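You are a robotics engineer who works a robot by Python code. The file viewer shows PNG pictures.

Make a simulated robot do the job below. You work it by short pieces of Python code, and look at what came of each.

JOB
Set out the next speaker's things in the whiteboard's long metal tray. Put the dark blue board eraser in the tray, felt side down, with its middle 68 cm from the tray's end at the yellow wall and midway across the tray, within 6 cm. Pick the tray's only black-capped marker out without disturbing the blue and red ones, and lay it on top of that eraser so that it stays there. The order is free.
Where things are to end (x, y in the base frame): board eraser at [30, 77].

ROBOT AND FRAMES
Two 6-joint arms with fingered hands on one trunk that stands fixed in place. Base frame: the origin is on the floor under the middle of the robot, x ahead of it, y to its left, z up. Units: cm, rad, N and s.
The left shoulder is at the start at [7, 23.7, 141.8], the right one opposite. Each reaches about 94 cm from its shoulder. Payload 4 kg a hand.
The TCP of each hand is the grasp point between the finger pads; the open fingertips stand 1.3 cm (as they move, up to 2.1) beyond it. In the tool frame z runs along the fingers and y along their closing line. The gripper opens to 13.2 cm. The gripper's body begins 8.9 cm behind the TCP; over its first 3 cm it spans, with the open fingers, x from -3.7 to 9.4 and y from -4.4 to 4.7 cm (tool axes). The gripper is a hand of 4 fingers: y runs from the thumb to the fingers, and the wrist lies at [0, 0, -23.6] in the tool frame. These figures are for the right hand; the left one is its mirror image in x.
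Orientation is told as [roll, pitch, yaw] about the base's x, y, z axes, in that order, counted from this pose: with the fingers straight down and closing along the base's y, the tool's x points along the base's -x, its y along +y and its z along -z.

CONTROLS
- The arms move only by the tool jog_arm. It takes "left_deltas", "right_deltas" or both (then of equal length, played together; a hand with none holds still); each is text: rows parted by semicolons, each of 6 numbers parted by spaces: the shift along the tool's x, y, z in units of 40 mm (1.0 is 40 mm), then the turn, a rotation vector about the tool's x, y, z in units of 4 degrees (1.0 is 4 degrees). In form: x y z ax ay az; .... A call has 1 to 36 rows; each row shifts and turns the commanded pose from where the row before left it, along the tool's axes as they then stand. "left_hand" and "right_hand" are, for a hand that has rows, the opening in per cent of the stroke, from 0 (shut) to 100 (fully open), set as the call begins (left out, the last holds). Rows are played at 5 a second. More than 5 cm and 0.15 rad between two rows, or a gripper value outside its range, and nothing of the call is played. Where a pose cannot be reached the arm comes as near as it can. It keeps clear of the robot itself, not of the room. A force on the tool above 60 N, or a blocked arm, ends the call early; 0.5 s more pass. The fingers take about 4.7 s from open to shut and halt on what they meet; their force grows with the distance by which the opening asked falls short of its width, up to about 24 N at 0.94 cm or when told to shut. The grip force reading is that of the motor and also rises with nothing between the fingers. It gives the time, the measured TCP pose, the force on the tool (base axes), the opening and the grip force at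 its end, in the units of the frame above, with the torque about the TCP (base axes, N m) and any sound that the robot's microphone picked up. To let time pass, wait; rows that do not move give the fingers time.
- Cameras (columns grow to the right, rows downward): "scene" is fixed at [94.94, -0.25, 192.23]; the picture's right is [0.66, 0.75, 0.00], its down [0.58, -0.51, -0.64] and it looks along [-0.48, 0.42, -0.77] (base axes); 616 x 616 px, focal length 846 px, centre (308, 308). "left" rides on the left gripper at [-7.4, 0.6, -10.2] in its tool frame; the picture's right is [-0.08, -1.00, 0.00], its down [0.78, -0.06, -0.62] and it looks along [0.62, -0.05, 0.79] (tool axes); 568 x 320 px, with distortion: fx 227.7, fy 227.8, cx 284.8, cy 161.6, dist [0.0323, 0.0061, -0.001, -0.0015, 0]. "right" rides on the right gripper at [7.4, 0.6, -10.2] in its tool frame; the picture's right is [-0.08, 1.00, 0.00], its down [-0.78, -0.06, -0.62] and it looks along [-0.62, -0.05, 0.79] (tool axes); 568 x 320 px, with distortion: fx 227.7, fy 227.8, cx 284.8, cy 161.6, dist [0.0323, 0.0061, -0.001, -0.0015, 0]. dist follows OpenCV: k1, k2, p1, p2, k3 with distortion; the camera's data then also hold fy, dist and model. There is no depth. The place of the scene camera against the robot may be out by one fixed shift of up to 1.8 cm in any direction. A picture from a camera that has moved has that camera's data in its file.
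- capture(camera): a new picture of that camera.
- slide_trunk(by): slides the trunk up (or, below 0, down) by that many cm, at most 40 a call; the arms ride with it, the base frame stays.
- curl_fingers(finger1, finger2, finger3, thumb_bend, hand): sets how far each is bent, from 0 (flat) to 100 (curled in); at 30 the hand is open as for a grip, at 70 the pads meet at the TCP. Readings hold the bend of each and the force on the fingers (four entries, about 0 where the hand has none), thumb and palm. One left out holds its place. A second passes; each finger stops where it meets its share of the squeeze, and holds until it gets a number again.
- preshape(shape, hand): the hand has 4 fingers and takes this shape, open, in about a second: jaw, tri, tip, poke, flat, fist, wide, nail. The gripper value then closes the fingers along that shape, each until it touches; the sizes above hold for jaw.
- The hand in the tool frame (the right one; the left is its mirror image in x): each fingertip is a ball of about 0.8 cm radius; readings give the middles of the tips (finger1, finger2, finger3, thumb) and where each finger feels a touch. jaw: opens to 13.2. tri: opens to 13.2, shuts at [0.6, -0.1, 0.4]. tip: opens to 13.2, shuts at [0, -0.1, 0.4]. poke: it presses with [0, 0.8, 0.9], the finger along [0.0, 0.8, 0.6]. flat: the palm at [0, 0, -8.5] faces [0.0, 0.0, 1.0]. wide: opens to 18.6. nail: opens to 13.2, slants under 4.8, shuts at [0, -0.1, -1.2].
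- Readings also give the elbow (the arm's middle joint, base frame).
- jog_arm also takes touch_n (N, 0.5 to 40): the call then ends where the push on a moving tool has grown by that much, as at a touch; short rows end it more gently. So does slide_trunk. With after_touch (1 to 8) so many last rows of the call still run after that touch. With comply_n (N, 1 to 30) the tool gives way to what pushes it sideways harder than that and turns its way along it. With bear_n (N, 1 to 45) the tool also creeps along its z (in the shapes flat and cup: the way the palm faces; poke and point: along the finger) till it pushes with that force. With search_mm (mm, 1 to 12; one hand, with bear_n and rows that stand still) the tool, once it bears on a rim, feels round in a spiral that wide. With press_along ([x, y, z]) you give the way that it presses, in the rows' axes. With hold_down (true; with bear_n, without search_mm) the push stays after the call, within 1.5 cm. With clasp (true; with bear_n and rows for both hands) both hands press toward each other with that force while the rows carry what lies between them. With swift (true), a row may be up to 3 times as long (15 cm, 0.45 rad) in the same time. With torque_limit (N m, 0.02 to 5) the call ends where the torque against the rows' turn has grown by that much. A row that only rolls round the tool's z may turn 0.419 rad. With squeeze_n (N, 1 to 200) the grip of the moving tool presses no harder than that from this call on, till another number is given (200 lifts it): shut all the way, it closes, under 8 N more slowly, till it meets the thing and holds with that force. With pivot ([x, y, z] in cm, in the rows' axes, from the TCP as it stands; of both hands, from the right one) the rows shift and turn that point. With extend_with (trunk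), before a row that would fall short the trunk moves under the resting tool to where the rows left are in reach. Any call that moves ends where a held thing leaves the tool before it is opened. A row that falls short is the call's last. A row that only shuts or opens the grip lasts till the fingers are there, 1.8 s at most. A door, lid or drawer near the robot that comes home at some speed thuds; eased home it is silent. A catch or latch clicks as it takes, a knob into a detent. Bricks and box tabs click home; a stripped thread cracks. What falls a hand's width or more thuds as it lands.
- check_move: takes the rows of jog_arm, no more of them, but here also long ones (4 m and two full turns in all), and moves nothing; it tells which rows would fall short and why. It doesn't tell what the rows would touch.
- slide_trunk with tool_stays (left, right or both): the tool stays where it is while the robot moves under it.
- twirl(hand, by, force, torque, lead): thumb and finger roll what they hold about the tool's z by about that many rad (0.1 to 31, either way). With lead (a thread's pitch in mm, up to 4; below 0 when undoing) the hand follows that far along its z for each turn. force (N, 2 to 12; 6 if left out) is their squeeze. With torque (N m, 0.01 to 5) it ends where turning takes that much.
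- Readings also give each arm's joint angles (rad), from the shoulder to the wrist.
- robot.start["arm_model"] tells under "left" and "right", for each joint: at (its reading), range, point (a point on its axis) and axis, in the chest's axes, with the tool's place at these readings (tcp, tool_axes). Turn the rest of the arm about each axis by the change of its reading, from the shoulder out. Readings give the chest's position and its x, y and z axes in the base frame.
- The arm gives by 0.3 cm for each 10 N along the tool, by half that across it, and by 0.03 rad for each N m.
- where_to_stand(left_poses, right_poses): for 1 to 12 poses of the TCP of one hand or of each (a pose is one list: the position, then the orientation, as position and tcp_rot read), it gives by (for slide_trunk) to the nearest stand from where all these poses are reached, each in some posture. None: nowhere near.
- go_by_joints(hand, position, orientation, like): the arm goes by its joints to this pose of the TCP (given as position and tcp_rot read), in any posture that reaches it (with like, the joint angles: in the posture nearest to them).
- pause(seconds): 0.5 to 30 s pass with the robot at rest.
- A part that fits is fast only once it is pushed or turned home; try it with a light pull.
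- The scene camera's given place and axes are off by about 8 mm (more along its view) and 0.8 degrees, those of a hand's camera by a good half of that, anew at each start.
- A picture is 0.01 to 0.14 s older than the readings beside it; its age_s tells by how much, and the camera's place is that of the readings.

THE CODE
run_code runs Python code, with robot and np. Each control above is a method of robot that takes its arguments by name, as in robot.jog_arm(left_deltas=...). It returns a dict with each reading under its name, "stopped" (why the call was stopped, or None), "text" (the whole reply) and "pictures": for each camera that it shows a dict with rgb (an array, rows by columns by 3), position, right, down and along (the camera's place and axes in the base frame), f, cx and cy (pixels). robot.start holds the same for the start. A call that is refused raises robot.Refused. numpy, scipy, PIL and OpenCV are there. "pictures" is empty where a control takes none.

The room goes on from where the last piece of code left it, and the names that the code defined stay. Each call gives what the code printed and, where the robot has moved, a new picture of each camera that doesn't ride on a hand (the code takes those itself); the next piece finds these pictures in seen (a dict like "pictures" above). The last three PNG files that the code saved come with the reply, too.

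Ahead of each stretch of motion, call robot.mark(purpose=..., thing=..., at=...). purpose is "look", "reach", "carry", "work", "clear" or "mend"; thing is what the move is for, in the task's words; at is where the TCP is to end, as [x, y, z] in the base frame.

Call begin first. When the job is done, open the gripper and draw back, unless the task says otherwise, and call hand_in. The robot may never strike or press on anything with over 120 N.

Request:
begin()

```text
The code runs in /workdir/runs/start0.
time_s: 0.0
left_position: [36.17, 51.38, 95.95]
left_tcp_rot: [0.0, 0.0, 0.0]
left_wrist_force: [1.4, 0.2, -0.4]
left_moment: [0.02, 0.01, -0.01]
left_opening: 13.2
left_grip_force: 0.0
left_shape: jaw
left_bend: [30.0, 30.0, 30.0, 30.0]
left_finger forces: [0.0, 0.1, 0.1, 0.0, 0.0, 0.0]
left_fingertips: [[-2.32, 7.43, 0.54], [-0.01, 7.37, 0.48], [2.28, 7.37, 0.47], [0.03, -7.56, 0.41]]
left_joint angles: [-0.571, 1.461, 0.0, 1.899, 1.269, -1.068, 1.944]
left_elbow: [7.28, 59.35, 136.98]
right_position: [69.95, -23.76, 111.1]
right_tcp_rot: [0.001, -0.001, 0.0]
right_wrist_force: [0.4, 0.0, 0.1]
right_moment: [0.03, 0.0, -0.01]
right_opening: 13.2
right_grip_force: 0.1
right_shape: jaw
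right_bend: [30.0, 30.0, 30.0, 30.0]
right_finger forces: [0.0, 0.1, 0.0, 0.0, 0.1, 0.0]
right_fingertips: [[2.36, 7.37, 0.55], [-0.05, 7.47, 0.51], [-2.25, 7.38, 0.52], [-0.04, -7.42, 0.39]]
right_joint angles: [0.935, 0.0, 0.0, 1.075, 0.0, -2.011, -1.571]
right_elbow: [37.66, -23.66, 122.91]
trunk travel left (down, up): [-90.0, 4.0]
chest position: [0.18, -0.09, 141.78]
chest axes: [[1.0, 0.0001, -0.0003], [-0.0001, 1.0, -0.0001], [0.0003, 0.0001, 1.0]]
at 0 s; pictures: scene
```

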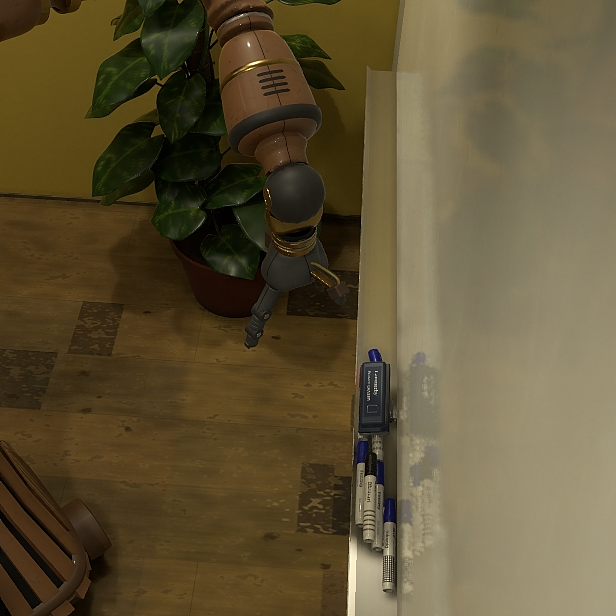

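```python
from PIL import Image
import json
print(robot.start.keys())
print(robot.start['arm_model'])
P={}
for c in ['scene','left','right']:
    r=robot.capture(camera=c)
    P[c]=r['pictures'][c]
    print(c,{k:v for k,v in P[c].items() if k!='rgb'})
im=Image.fromarray(P['scene']['rgb'])
im.crop((320,330,450,616)).resize((130*4,286*4),Image.LANCZOS).save('a.png')
Image.fromarray(P['left']['rgb']).resize((1136,640),Image.LANCZOS).save('l.png')
Image.fromarray(P['right']['rgb']).resize((1136,640),Image.LANCZOS).save('r.png')
```

```text
dict_keys(['stopped', 'text', 'time_s', 'left_position', 'left_tcp_rot', 'left_wrist_force', 'left_moment', 'left_opening', 'left_grip_force', 'left_shape', 'left_bend', 'left_finger forces', 'left_fingertips', 'left_joint angles', 'left_elbow', 'right_position', 'right_tcp_rot', 'right_wrist_force', 'right_moment', 'right_opening', 'right_grip_force', 'right_shape', 'right_bend', 'right_finger forces', 'right_fingertips', 'right_joint angles', 'right_elbow', 'trunk travel left (down, up)', 'chest position', 'chest axes', 'pictures', 'arm_model'])
{'left': {'at': [-0.57107, 1.46119, 0.0, 1.89805, 1.26885, -1.06762, 1.94377], 'range': [[-1.15192, 2.96706], [-0.40143, 2.56563], [0.0, 0.0], [0.03491, 2.51327], [-2.86234, 2.86234], [-2.00713, 2.00713], [-3.00197, 3.00197]], 'point': [[6.96, 16.36, 0.03], [6.96, 23.66, 0.03], [6.32, 34.34, -0.96], [7.47, 59.28, -4.95], [17.06, 58.73, -11.04], [36.01, 51.31, -22.23], [36.01, 51.31, -27.73]], 'axis': [[0.0, -1.0, -0.0001], [0.8415, 0.0001, -0.5402], [0.0, 0.0, 0.0], [-0.537, -0.1092, -0.8365], [-0.8158, 0.3195, 0.482], [-0.3646, -0.9312, 0.0002], [-0.0001, 0.0002, 1.0]], 'slides': [False, False, False, False, False, False, False], 'tcp': [36.01, 51.31, -45.87], 'tool_axes': [[-1.0, 0.0002, -0.0001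], [0.0002, 1.0, -0.0002], [0.0001, -0.0002, -1.0]]}, 'right': {'at': [0.93515, 0.0, 0.0, 1.07582, 0.0, -2.00992, -1.5708], 'range': [[-1.15192, 2.96706], [-0.40143, 2.56563], [0.0, 0.0], [0.03491, 2.51327], [-2.86234, 2.86234], [-2.00713, 2.00713], [-3.00197, 3.00197]], 'point': [[6.96, -16.39, 0.03], [6.96, -23.69, 0.03], [15.61, -23.69, -6.36], [37.66, -23.69, -18.73], [48.88, -23.69, -16.9], [69.89, -23.69, -6.99], [69.9, -23.69, -12.49]], 'axis': [[0.0, -1.0, -0.0001], [-0.5935, 0.0001, -0.8049], [0.0, 0.0, 0.0], [0.0, -1.0, -0.0001], [0.9045, -0.0001, 0.4264], [-0.0001, -1.0, -0.0001], [0.0013, 0.0001, -1.0]], 'slides': [False, False, False, False, False, False, False], 'tcp': [69.92, -23.69, -30.63], 'tool_axes': [[-1.0, 0.0001, -0.0013], [0.0001, 1.0, 0.0001], [0.0013, 0.0001, -1.0]]}}
scene {'position': array([ 94.94,  -0.25, 192.23]), 'right': array([0.657 , 0.7539, 0.    ]), 'down': array([ 0.5822, -0.5074, -0.6353]), 'along': array([-0.479 ,  0.4174, -0.7722]), 'f': 846.2, 'cx': 308.0, 'cy': 308.0, 'age_s': 0.088}
left {'position': array([ 43.42,  51.69, 106.08]), 'right': array([ 7.890e-02, -9.969e-01,  9.000e-04]), 'down': array([-0.7842, -0.0616,  0.6175]), 'along': array([-0.6155, -0.0494, -0.7866]), 'f': 227.7, 'cx': 284.8, 'cy': 161.6, 'fy': 227.8, 'dist': array([ 0.0323,  0.0061, -0.001 , -0.0015,  0.    ]), 'model': 'radial', 'age_s': 0.107}
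right {'position': array([ 62.48, -23.14, 121.36]), 'right': array([0.0778, 0.997 , 0.001 ]), 'down': array([ 0.785 , -0.0619,  0.6164]), 'along': array([ 0.6146, -0.0472, -0.7874]), 'f': 227.7, 'cx': 284.8, 'cy': 161.6, 'fy': 227.8, 'dist': array([ 0.0323,  0.0061, -0.001 , -0.0015,  0.    ]), 'model': 'radial', 'age_s': 0.098}
at 0 s; pictures: a.png, l.png, r.png
```

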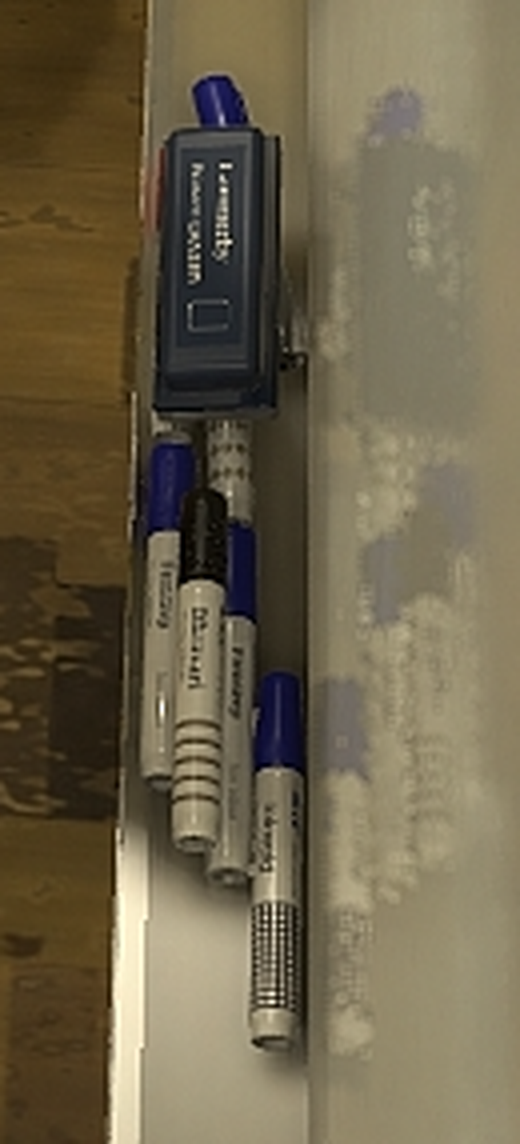

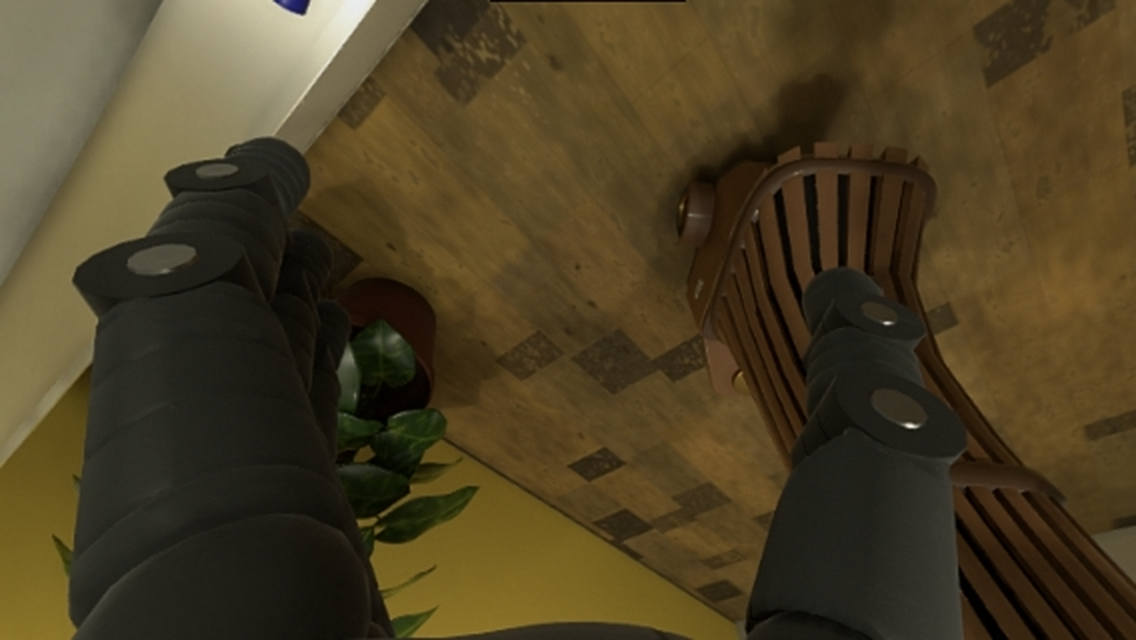

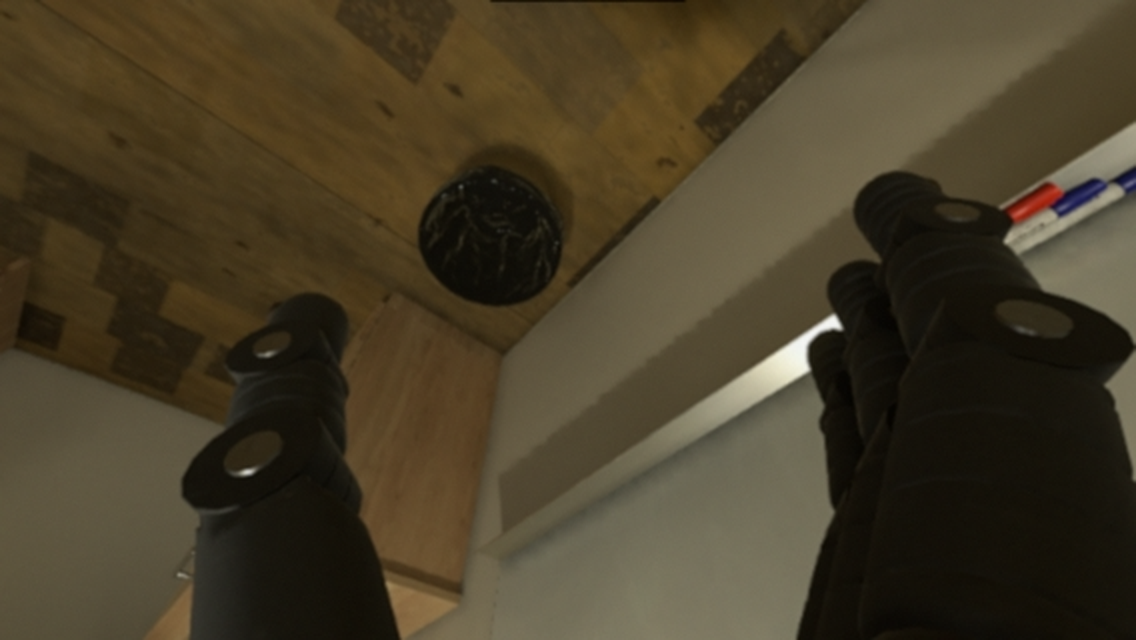

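```python
import cv2
from scipy.spatial.transform import Rotation as Rot
def ray(p,u,v):
    if 'dist' in p:
        K=np.array([[p['f'],0,p['cx']],[0,p['fy'],p['cy']],[0,0,1]])
        x,y=cv2.undistortPoints(np.array([[[u,v]]],float),K,np.array(p['dist']))[0,0]
    else:
        x=(u-p['cx'])/p['f'];y=(v-p['cy'])/p['f']
    d=np.array(p['along'])+x*np.array(p['right'])+y*np.array(p['down'])
    return np.array(p['position']),d/np.linalg.norm(d)
def atz(p,u,v,z):
    o,d=ray(p,u,v);return o+d*(z-o[2])/d[2]
def proj(p,X):
    X=np.atleast_2d(X)-np.array(p['position'])
    c=np.stack([X@p['right'],X@p['down'],X@p['along']],1)
    K=np.array([[p['f'],0,p['cx']],[0,p.get('fy',p['f']),p['cy']],[0,0,1]])
    return cv2.projectPoints(c,np.zeros(3),np.zeros(3),K,np.array(p.get('dist',np.zeros(5)),float))[0][:,0]
def tri(obs):
    A=np.zeros((3,3));b=np.zeros(3);rs=[ray(*o) for o in obs]
    for o,d in rs:
        M=np.eye(3)-np.outer(d,d);A+=M;b+=M@o
    X=np.linalg.solve(A,b)
    return X,[np.linalg.norm(np.cross(X-o,d)) for o,d in rs]
def crop(p,box,s,name,gain=1.0,grid=None):
    im=Image.fromarray(np.clip(255*(p['rgb']/255.)**(1/gain),0,255).astype(np.uint8)).crop(box)
    im=im.resize((im.width*s,im.height*s),Image.BICUBIC)
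    if grid:
        from PIL import ImageDraw
        d=ImageDraw.Draw(im)
        for u in range((box[0]//grid+1)*grid,box[2],grid):
            x=(u-box[0]+.5)*s;d.line([(x,0),(x,8)],fill=(255,0,0));d.text((x+2,8),str(u),fill=(255,255,0))
        for v in range((box[1]//grid+1)*grid,box[3],grid):
            y=(v-box[1]+.5)*s;d.line([(0,y),(8,y)],fill=(255,0,0));d.text((10,y-4),str(v),fill=(255,255,0))
    im.save(name);return im
print(tri([(P['scene'],373.5,350.5),(P['left'],145,6)]))
crop(P['scene'],(340,335,440,460),9,'a.png',1.4,10)
crop(P['scene'],(335,430,435,616),7,'b.png',1.2,10)
crop(P['left'],(0,0,240,240),5,'l.png',1.0,20)
```

```text
(array([40.46625728, 62.21526901, 82.48435464]), [np.float64(0.8985223625903224), np.float64(0.89852236259034)])
at 0 s; pictures: a.png, b.png, l.png
```

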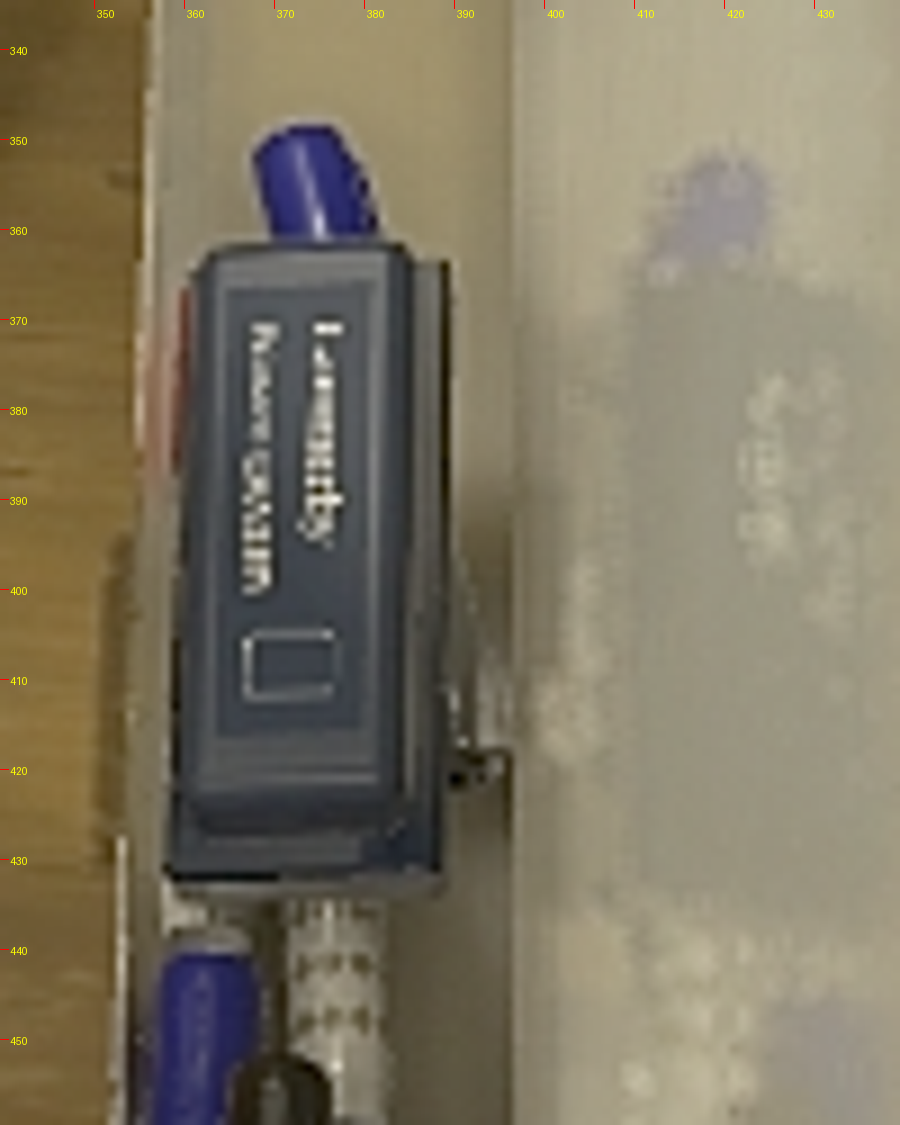

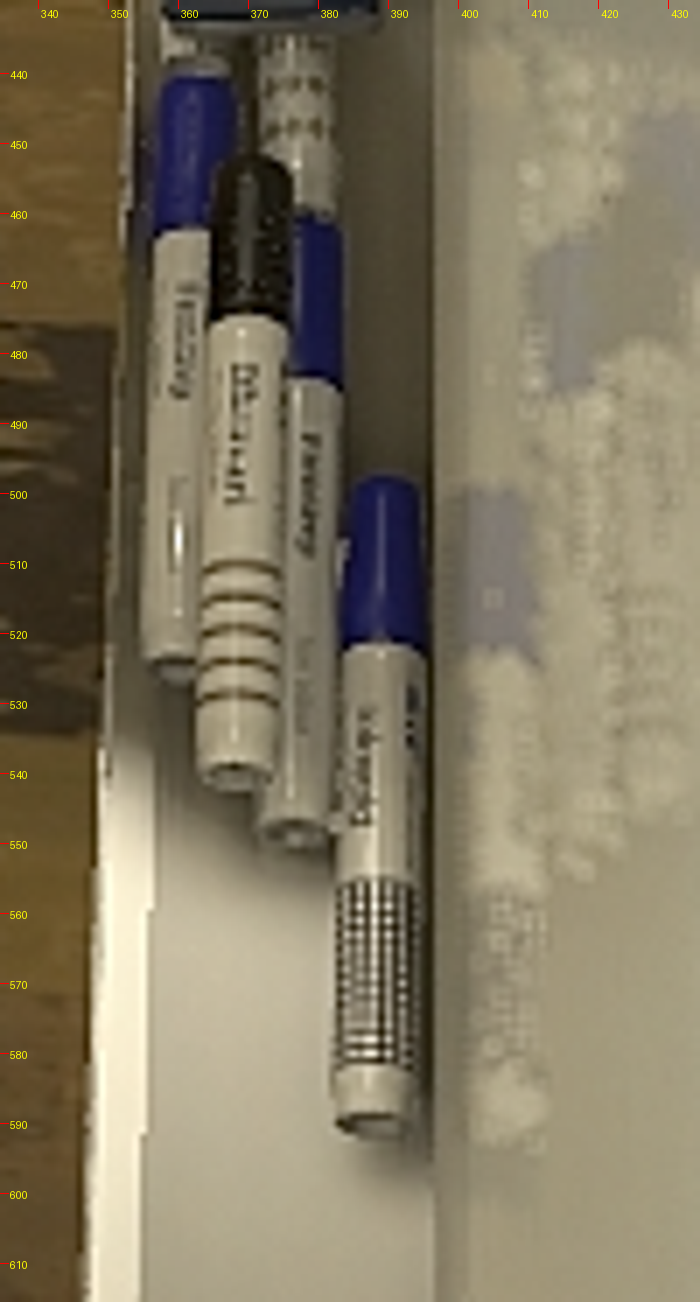

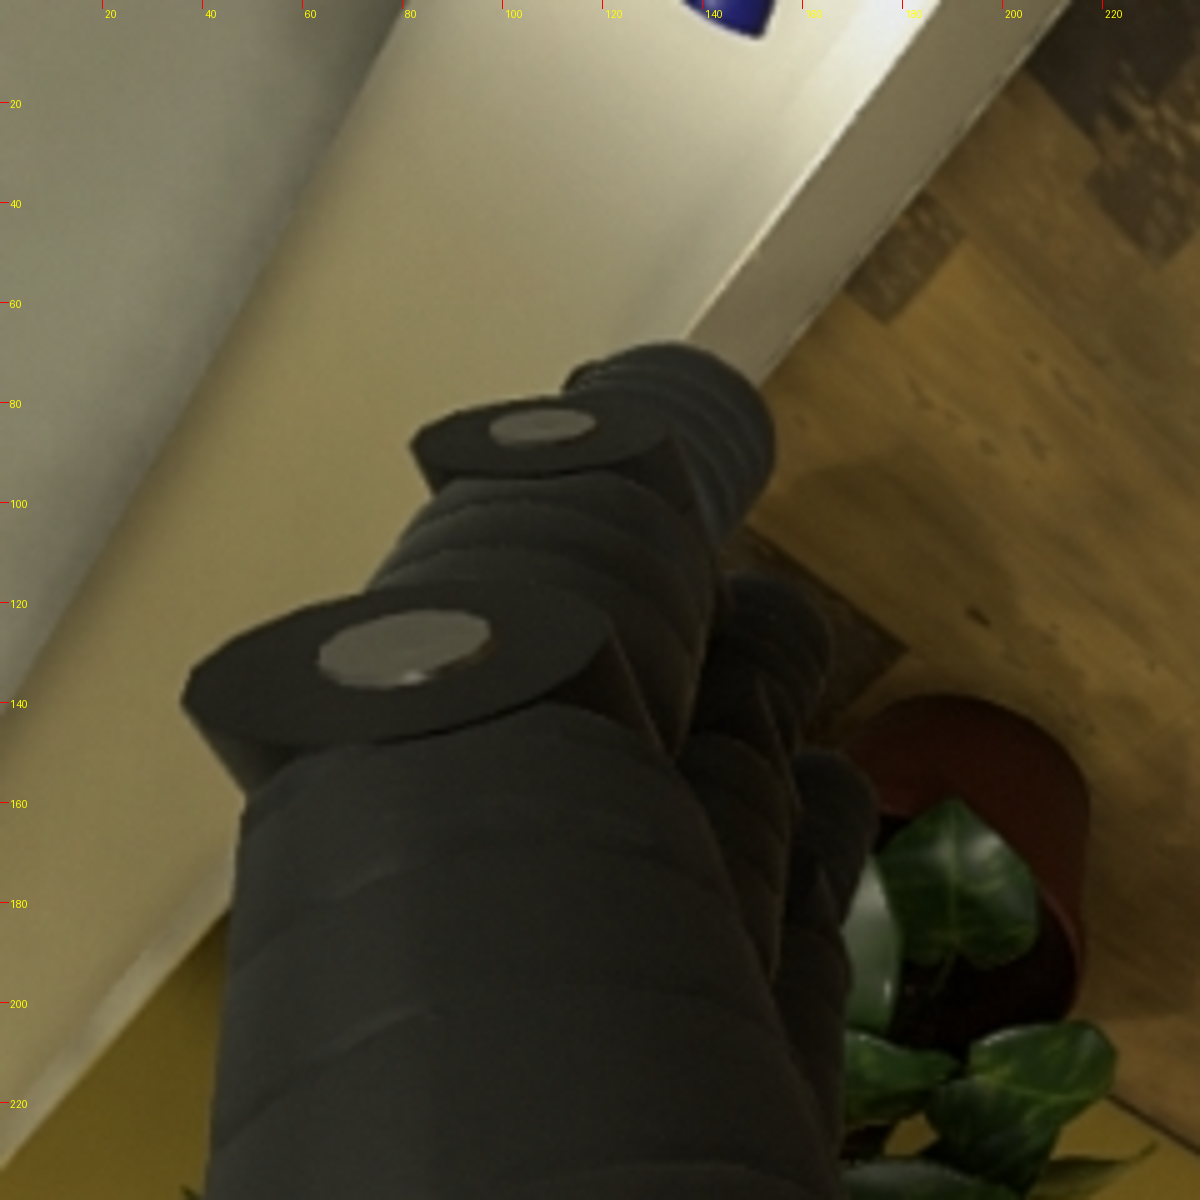

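```python
S=P['scene'];L=P['left'];R_=P['right']
def plane(p,a,b):
    o,d1=ray(p,*a);_,d2=ray(p,*b);n=np.cross(d1,d2);n/=np.linalg.norm(n);return o,n
def hdir(n):
    t=np.cross(n,[0,0,1]);t/=np.linalg.norm(t);t*=np.sign(t[1]);return np.degrees(np.arctan2(t[1],t[0]))
ls={'Sback':plane(S,(396.5,75),(396.5,610)),'Sfront':plane(S,(367,68),(346,612)),'Lback':plane(L,(80,0),(0,143)),'Ltop':plane(L,(187,0),(137,67)),'Lbot':plane(L,(213,0),(0,233))}
for k,(o,n) in ls.items():print(k,hdir(n))
for z in [80,82,84,86]:
    print(z,[atz(S,*uv,z).round(1) for uv in [(367,68),(396.5,72),(346,612),(396.5,610),(373,392),(369,497)]])
crop(P['right'],(220,40,568,320),3,'r.png',1.3,20)
crop(P['scene'],(340,40,460,140),8,'a.png',1.3,10)
crop(P['scene'],(220,150,380,370),5,'b.png',1.5,10)
```

```text
Sback 135.1273666116689
Sfront 135.08710124237408
Lback 134.89171439213766
Ltop 134.88226042248903
Lbot 133.10113052741337
80 [array([-18.5, 116.1,  80. ]), array([-13.1, 120. ,  80. ]), array([68. , 29.9, 80. ]), array([72.2, 35.2, 80. ]), array([45.1, 56.8, 80. ]), array([57.9, 43.8, 80. ])]
82 [array([-16.5, 114. ,  82. ]), array([-11.1, 117.9,  82. ]), array([68.5, 29.4, 82. ]), array([72.6, 34.5, 82. ]), array([46. , 55.8, 82. ]), array([58.6, 43. , 82. ])]
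84 [array([-14.4, 112. ,  84. ]), array([ -9.2, 115.8,  84. ]), array([68.9, 28.8, 84. ]), array([73. , 33.9, 84. ]), array([46.9, 54.8, 84. ]), array([59.2, 42.2, 84. ])]
86 [array([-12.4, 109.9,  86. ]), array([ -7.3, 113.6,  86. ]), array([69.4, 28.3, 86. ]), array([73.4, 33.3, 86. ]), array([47.8, 53.8, 86. ]), array([59.9, 41.4, 86. ])]
at 0 s; pictures: r.png, a.png, b.png
```

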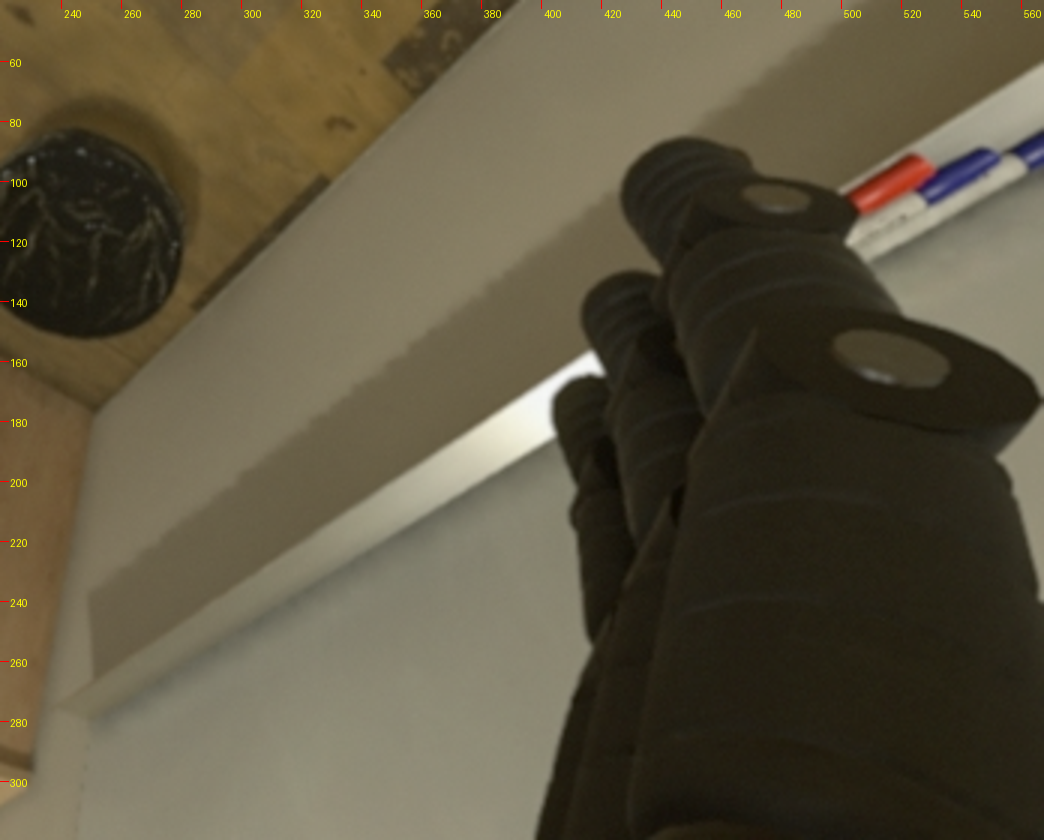

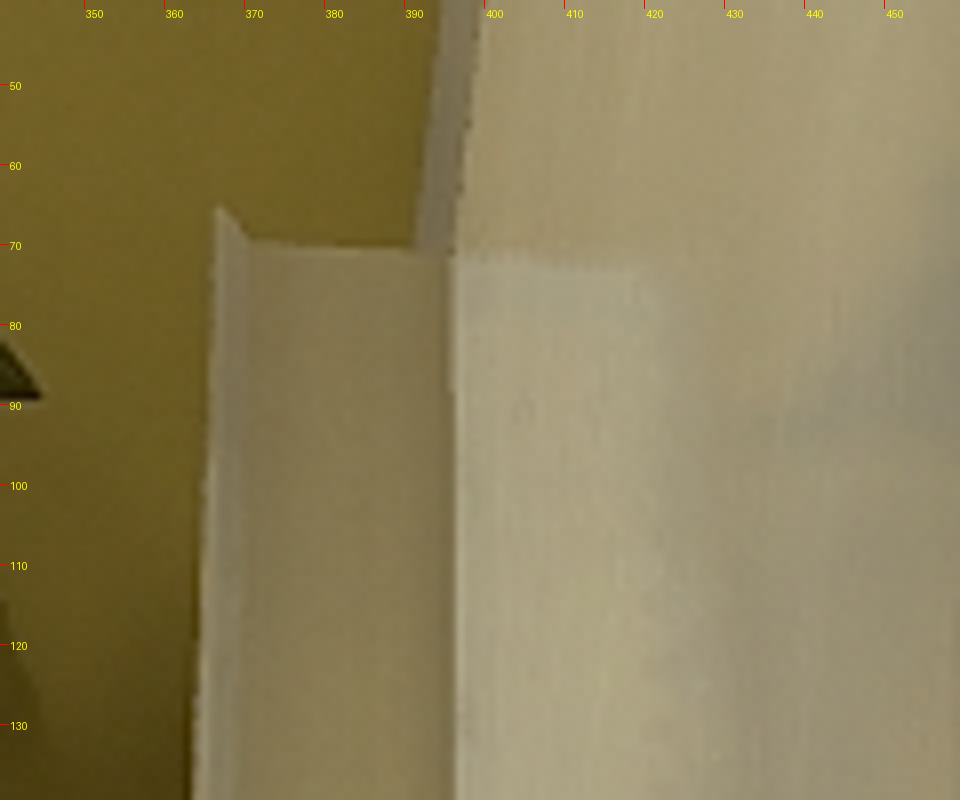

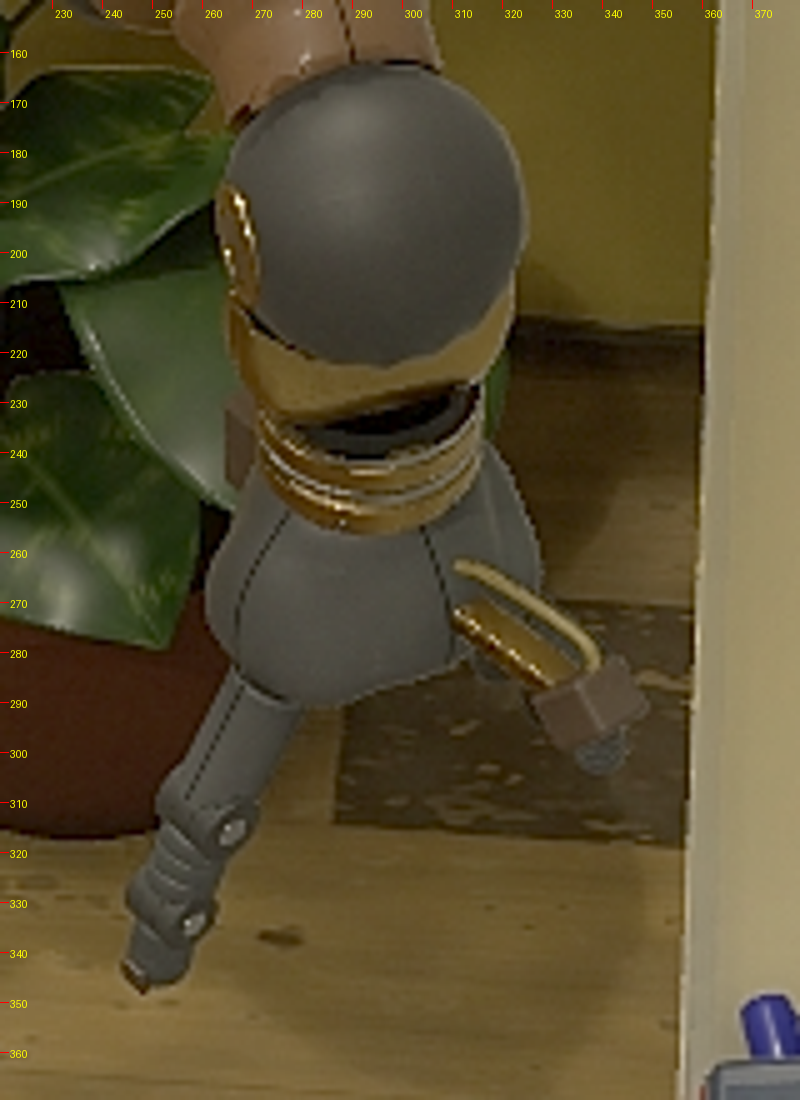

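```python
T=np.array([-1,1,0])/2**.5;N=np.array([1,1,0])/2**.5;Z=np.array([0,0,1.])
def W(s,n,z):return s*T+n*N+z*Z
def snz(X):return np.array([X@T,X@N,X@Z])
def sect(p,uv,zs=(74,76,78,80,82)):
    o,d=ray(p,*uv);return [round(float((o+d*(z-o[2])/d[2])@N),2) for z in zs]
for nm,p,uv in [('Sback',S,(396.5,400)),('Sback',S,(396.5,600)),('Stop',S,(346.3,600)),('Sinner',S,(354.5,600)),('Lback',L,(80,0)),('Lback',L,(0,143)),('Ltop',L,(187,0)),('Ltop',L,(137,67)),('Lbot',L,(213,0)),('Lbot',L,(152,77)),('Lbot',L,(0,233)),('Rbot',R_,(567,61)),('Rbot',R_,(417,156)),('Rbot',R_,(237,274)),('Rback',R_,(405,185)),('Rback',R_,(250,279))]:
    print(nm,sect(p,uv))
R0=np.diag([-1.,1,-1])
def Rm(rpy):return Rot.from_euler('xyz',rpy).as_matrix()@R0
def rpy_of(R):return Rot.from_matrix(R@R0.T).as_euler('xyz')
st=robot.start
p=np.array(st['left_position']);Rl=Rm(st['left_tcp_rot'])
for q in list(st['left_fingertips'])+[[0,0,-23.6],[-7.4,.6,-10.2]]:
    print(q,proj(S,p+Rl@np.array(q)))
print(snz(p),snz(np.array(st['right_position'])),snz(np.array([30,77,0])),snz(S['position']))
```

```text
Sback [76.31, 76.15, 75.99, 75.83, 75.67]
Sback [76.38, 76.22, 76.06, 75.9, 75.74]
Stop [69.32, 69.28, 69.24, 69.2, 69.16]
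Sinner [70.48, 70.42, 70.36, 70.3, 70.24]
Lback [80.25, 79.44, 78.63, 77.82, 77.01]
Lback [80.3, 79.49, 78.68, 77.86, 77.05]
Ltop [72.91, 72.56, 72.2, 71.85, 71.5]
Ltop [72.93, 72.58, 72.22, 71.87, 71.52]
Lbot [71.05, 70.81, 70.58, 70.34, 70.1]
Lbot [71.02, 70.79, 70.55, 70.32, 70.08]
Lbot [73.35, 72.97, 72.59, 72.21, 71.83]
Rbot [76.83, 74.76, 72.69, 70.62, 68.55]
Rbot [76.64, 74.57, 72.51, 70.45, 68.39]
Rbot [75.91, 73.88, 71.85, 69.81, 67.78]
Rback [83.55, 81.19, 78.84, 76.49, 74.13]
Rback [82.71, 80.39, 78.07, 75.75, 73.44]
[-2.32, 7.43, 0.54] [[357.77057798 299.15033764]]
[-0.01, 7.37, 0.48] [[346.99294904 290.24480672]]
[2.28, 7.37, 0.47] [[336.76114813 281.57919755]]
[0.03, -7.56, 0.41] [[270.25504744 341.73434102]]
[0, 0, -23.6] [[310.49456417 194.13867057]]
[-7.4, 0.6, -10.2] [[350.1766102  295.08718593]]
[10.75509414 61.90719869 95.95      ] [-66.26297646  32.66126222 111.1       ] [33.23401872 75.66042559  0.        ] [-67.3094945   66.95594111 192.23      ]
at 0 s; pictures: none, as the robot has not moved
```

```python
from scipy.spatial.transform import Slerp
last=robot.start
def cur():return np.array(last['left_position']),Rm(last['left_tcp_rot'])
def ori(yaw,tilt):
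    # yaw about z, then lean the wrist away from the board by tilt (deg)
    return Rot.from_rotvec(-T*np.radians(tilt)).as_matrix()@Rm([0,0,np.radians(yaw)])
print([snz(c).round(2) for c in ori(-135,10).T])
def rows_from(poses,start=None):
    p,R=start or cur();out=[]
    for q,Q in poses:
        d=R.T@(q-p)/4;a=np.degrees(Rot.from_matrix(R.T@Q).as_rotvec())/4
        out.append(' '.join('%.4f'%v for v in list(d)+list(a)));p,R=q,Q
    return '; '.join(out)
def show(r):
    p=np.array(r['left_position']);R=Rm(r['left_tcp_rot'])
    print('stopped',r['stopped'],'t',r['time_s'],'snz',snz(p).round(2),'axes',[snz(c).round(3).tolist() for c in R.T])
    print(' F',snz(np.array(r['left_wrist_force'])).round(1),{k[5:]:v for k,v in r.items() if k.startswith('left_') and k not in('left_position','left_tcp_rot','left_wrist_force')})
def play(poses,start=None,**kw):
    global last
    last=robot.jog_arm(left_deltas=rows_from(poses,start),**kw);show(last);return last
def ease(n):
    t=np.arange(1,n+1)/n;return 0.5*t+0.5*(3*t*t-2*t**3)
def line(q,Q,n,start=None):
    p,R=start or cur();sl=Slerp([0,1],Rot.from_matrix([R,Q]))
    return [(p+(q-p)*t,sl(min(t,1)).as_matrix()) for t in ease(n)]
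print(snz(atz(L,145,4,79)),snz(atz(S,373,351,79)),snz(atz(S,372,392,82.6)),snz(atz(S,369,497,80.4)))
p0=snz(cur()[0]);p1=np.array([7.0,71.5,95.0])
path=[]
for t in ease(22):
    path.append((W(p0[0]+(p1[0]-p0[0])*t,p0[1]+(p1[1]-p0[1])*t**1.6,p0[2]+(p1[2]-p0[2])*t*t),ori(-135*t,10*t)))
print(robot.check_move(left_deltas=rows_from(path+[(W(7,75,81.5),ori(-135,10)),(W(33.2,75.5,80),ori(-135,10))]))['text'])
```

```text
[array([0.  , 0.98, 0.17]), array([-1.,  0.,  0.]), array([ 0.  ,  0.17, -0.98])]
[17.34834401 74.36206991 79.        ] [17.13446189 71.9896723  79.        ] [ 6.52634128 71.83163915 82.6       ] [-10.2129295   71.87077496  80.4       ]
every row is in reach
left fingertips at the last pose, as now bent (base frame): [[33.5, 70.0, 79.0], [35.1, 71.6, 79.4], [36.7, 73.2, 79.8], [24.5, 82.2, 79.5]]
at 0 s; pictures: scene
```

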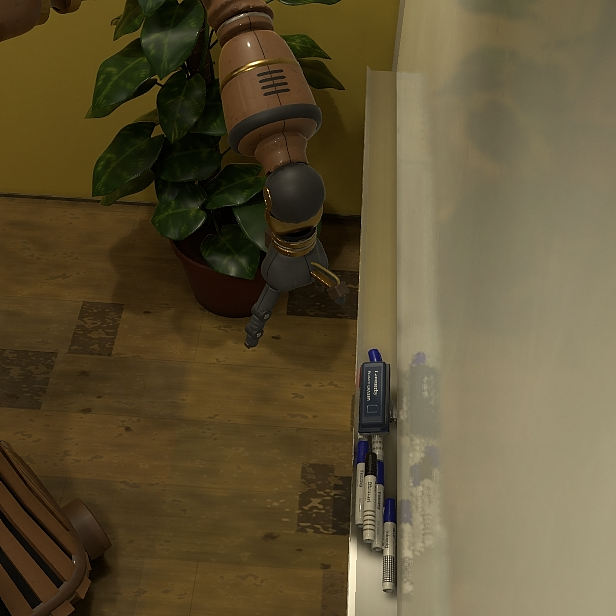

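```python
p1=np.array([6.7,72.5,93.0])
path=[]
for t in ease(22):
    path.append((W(p0[0]+(p1[0]-p0[0])*t,p0[1]+(p1[1]-p0[1])*t**1.6,p0[2]+(p1[2]-p0[2])*t*t),ori(-135*t,10*t)))
robot.mark(purpose='reach',thing='board eraser',at=W(6.7,75,82).tolist())
play(path)
def cap(c='left'):return robot.capture(camera=c)['pictures'][c]
L1=cap();S1=cap('scene');st1=last
crop(L1,(0,0,568,320),3,'l.png',1.3,20)
crop(S1,(260,180,440,460),4,'b.png',1.4,10)
```

```text
stopped None t 4.8 snz [ 6.65 72.46 92.75] axes [[-0.005, 0.985, 0.172], [-1.0, -0.005, 0.001], [-0.002, 0.172, -0.985]]
 F [-0.6  0.4 -0.7] {'moment': [0.05, -0.02, -0.03], 'opening': 13.2, 'grip_force': 0.0, 'shape': 'jaw', 'bend': [30.0, 30.0, 30.0, 30.0], 'finger forces': [0.0, 0.1, 0.0, 0.0, 0.0, 0.0], 'fingertips': [[-2.32, 7.43, 0.54], [-0.01, 7.37, 0.48], [2.28, 7.37, 0.47], [0.03, -7.56, 0.41]], 'joint angles': [-0.033, 0.878, 0.0, 1.592, 0.752, -1.429, -0.763], 'elbow': [9.25, 51.44, 119.02]}
at 5 s; pictures: scene, l.png, b.png
```

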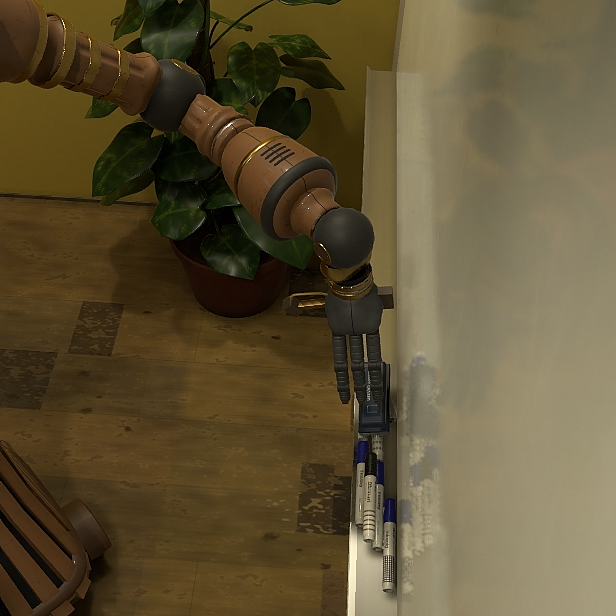

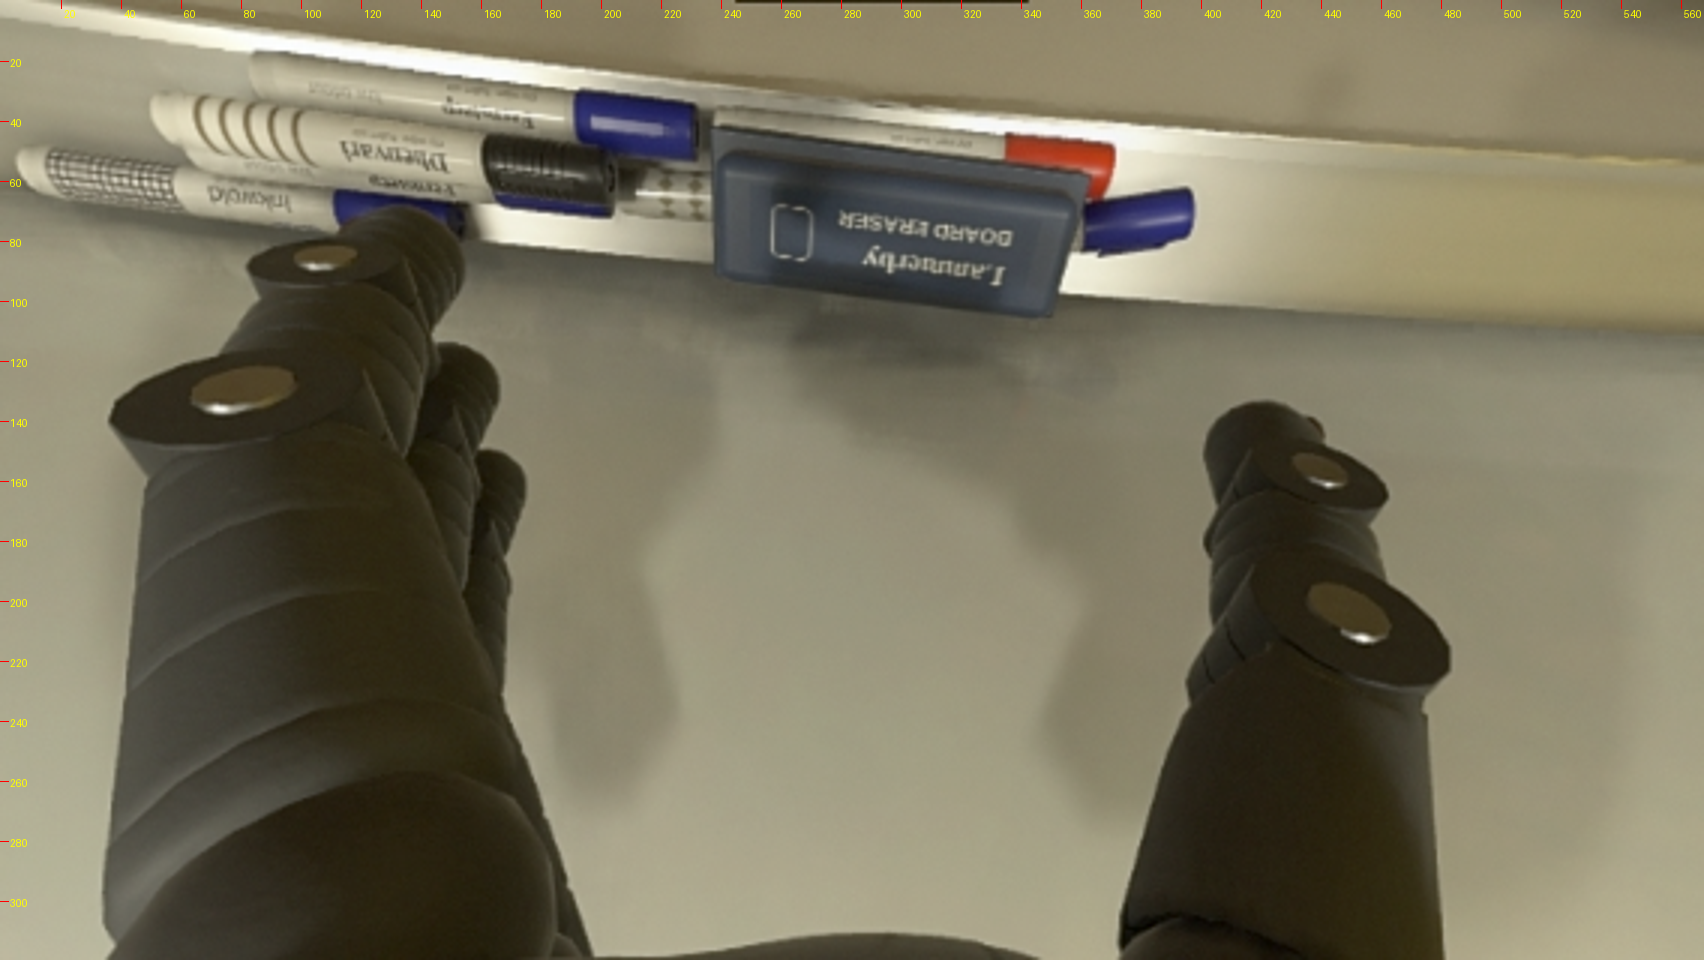

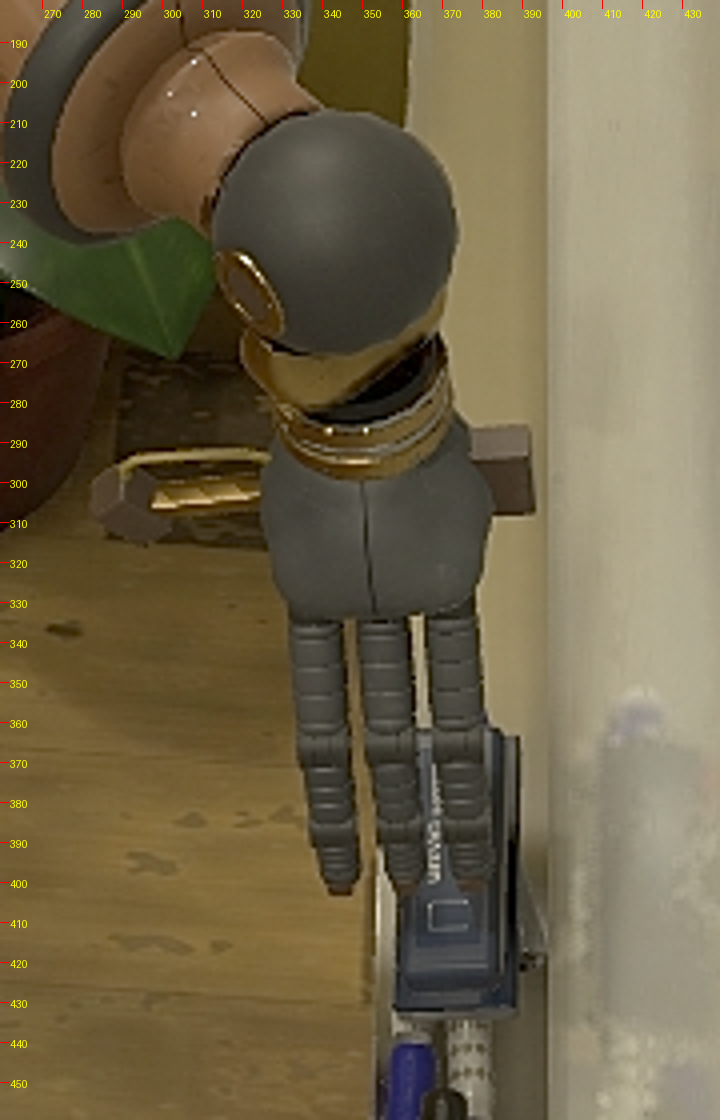

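```python
def avg(c,n=6):
    ps=[cap(c) for _ in range(n)];p=dict(ps[-1]);p['rgb']=np.mean([q['rgb'] for q in ps],0);return p
L1=avg('left');S1=avg('scene')
crop(L1,(220,20,410,120),8,'a.png',1.2,10)
crop(L1,(0,0,240,100),7,'l.png',1.0,10)
p,R=cur()
for q in list(last['left_fingertips'])+[[0,0,-23.6],[-7.4,.6,-10.2]]:
    print(q,proj(S,p+R@np.array(q)),proj(L1,p+R@np.array(q)))
print(snz(L1['position']),R.T@(L1['position']-p))
crop(L1,(90,50,480,200),4,'b.png',1.6,10)
```

```text
[-2.32, 7.43, 0.54] [[363.41827276 397.85652824]] [[133.8542896  100.39513051]]
[-0.01, 7.37, 0.48] [[379.69012291 396.69473182]] [[148.79298382 141.13892357]]
[2.28, 7.37, 0.47] [[395.9645222  396.08592114]] [[159.6733753  172.72823848]]
[0.03, -7.56, 0.41] [[381.84287667 314.26472225]] [[412.1422462  159.54568892]]
[0, 0, -23.6] [[360.1370363  239.90100734]] [[ 287.69481034 -609.90830549]]
[-7.4, 0.6, -10.2] [[318.86259415 314.36684584]] [[-412.38359501  847.20928997]]
[  6.20132647  63.29312798 101.48      ] [ -7.52929407   0.49972189 -10.17751486]
at 5 s; pictures: a.png, l.png, b.png
```

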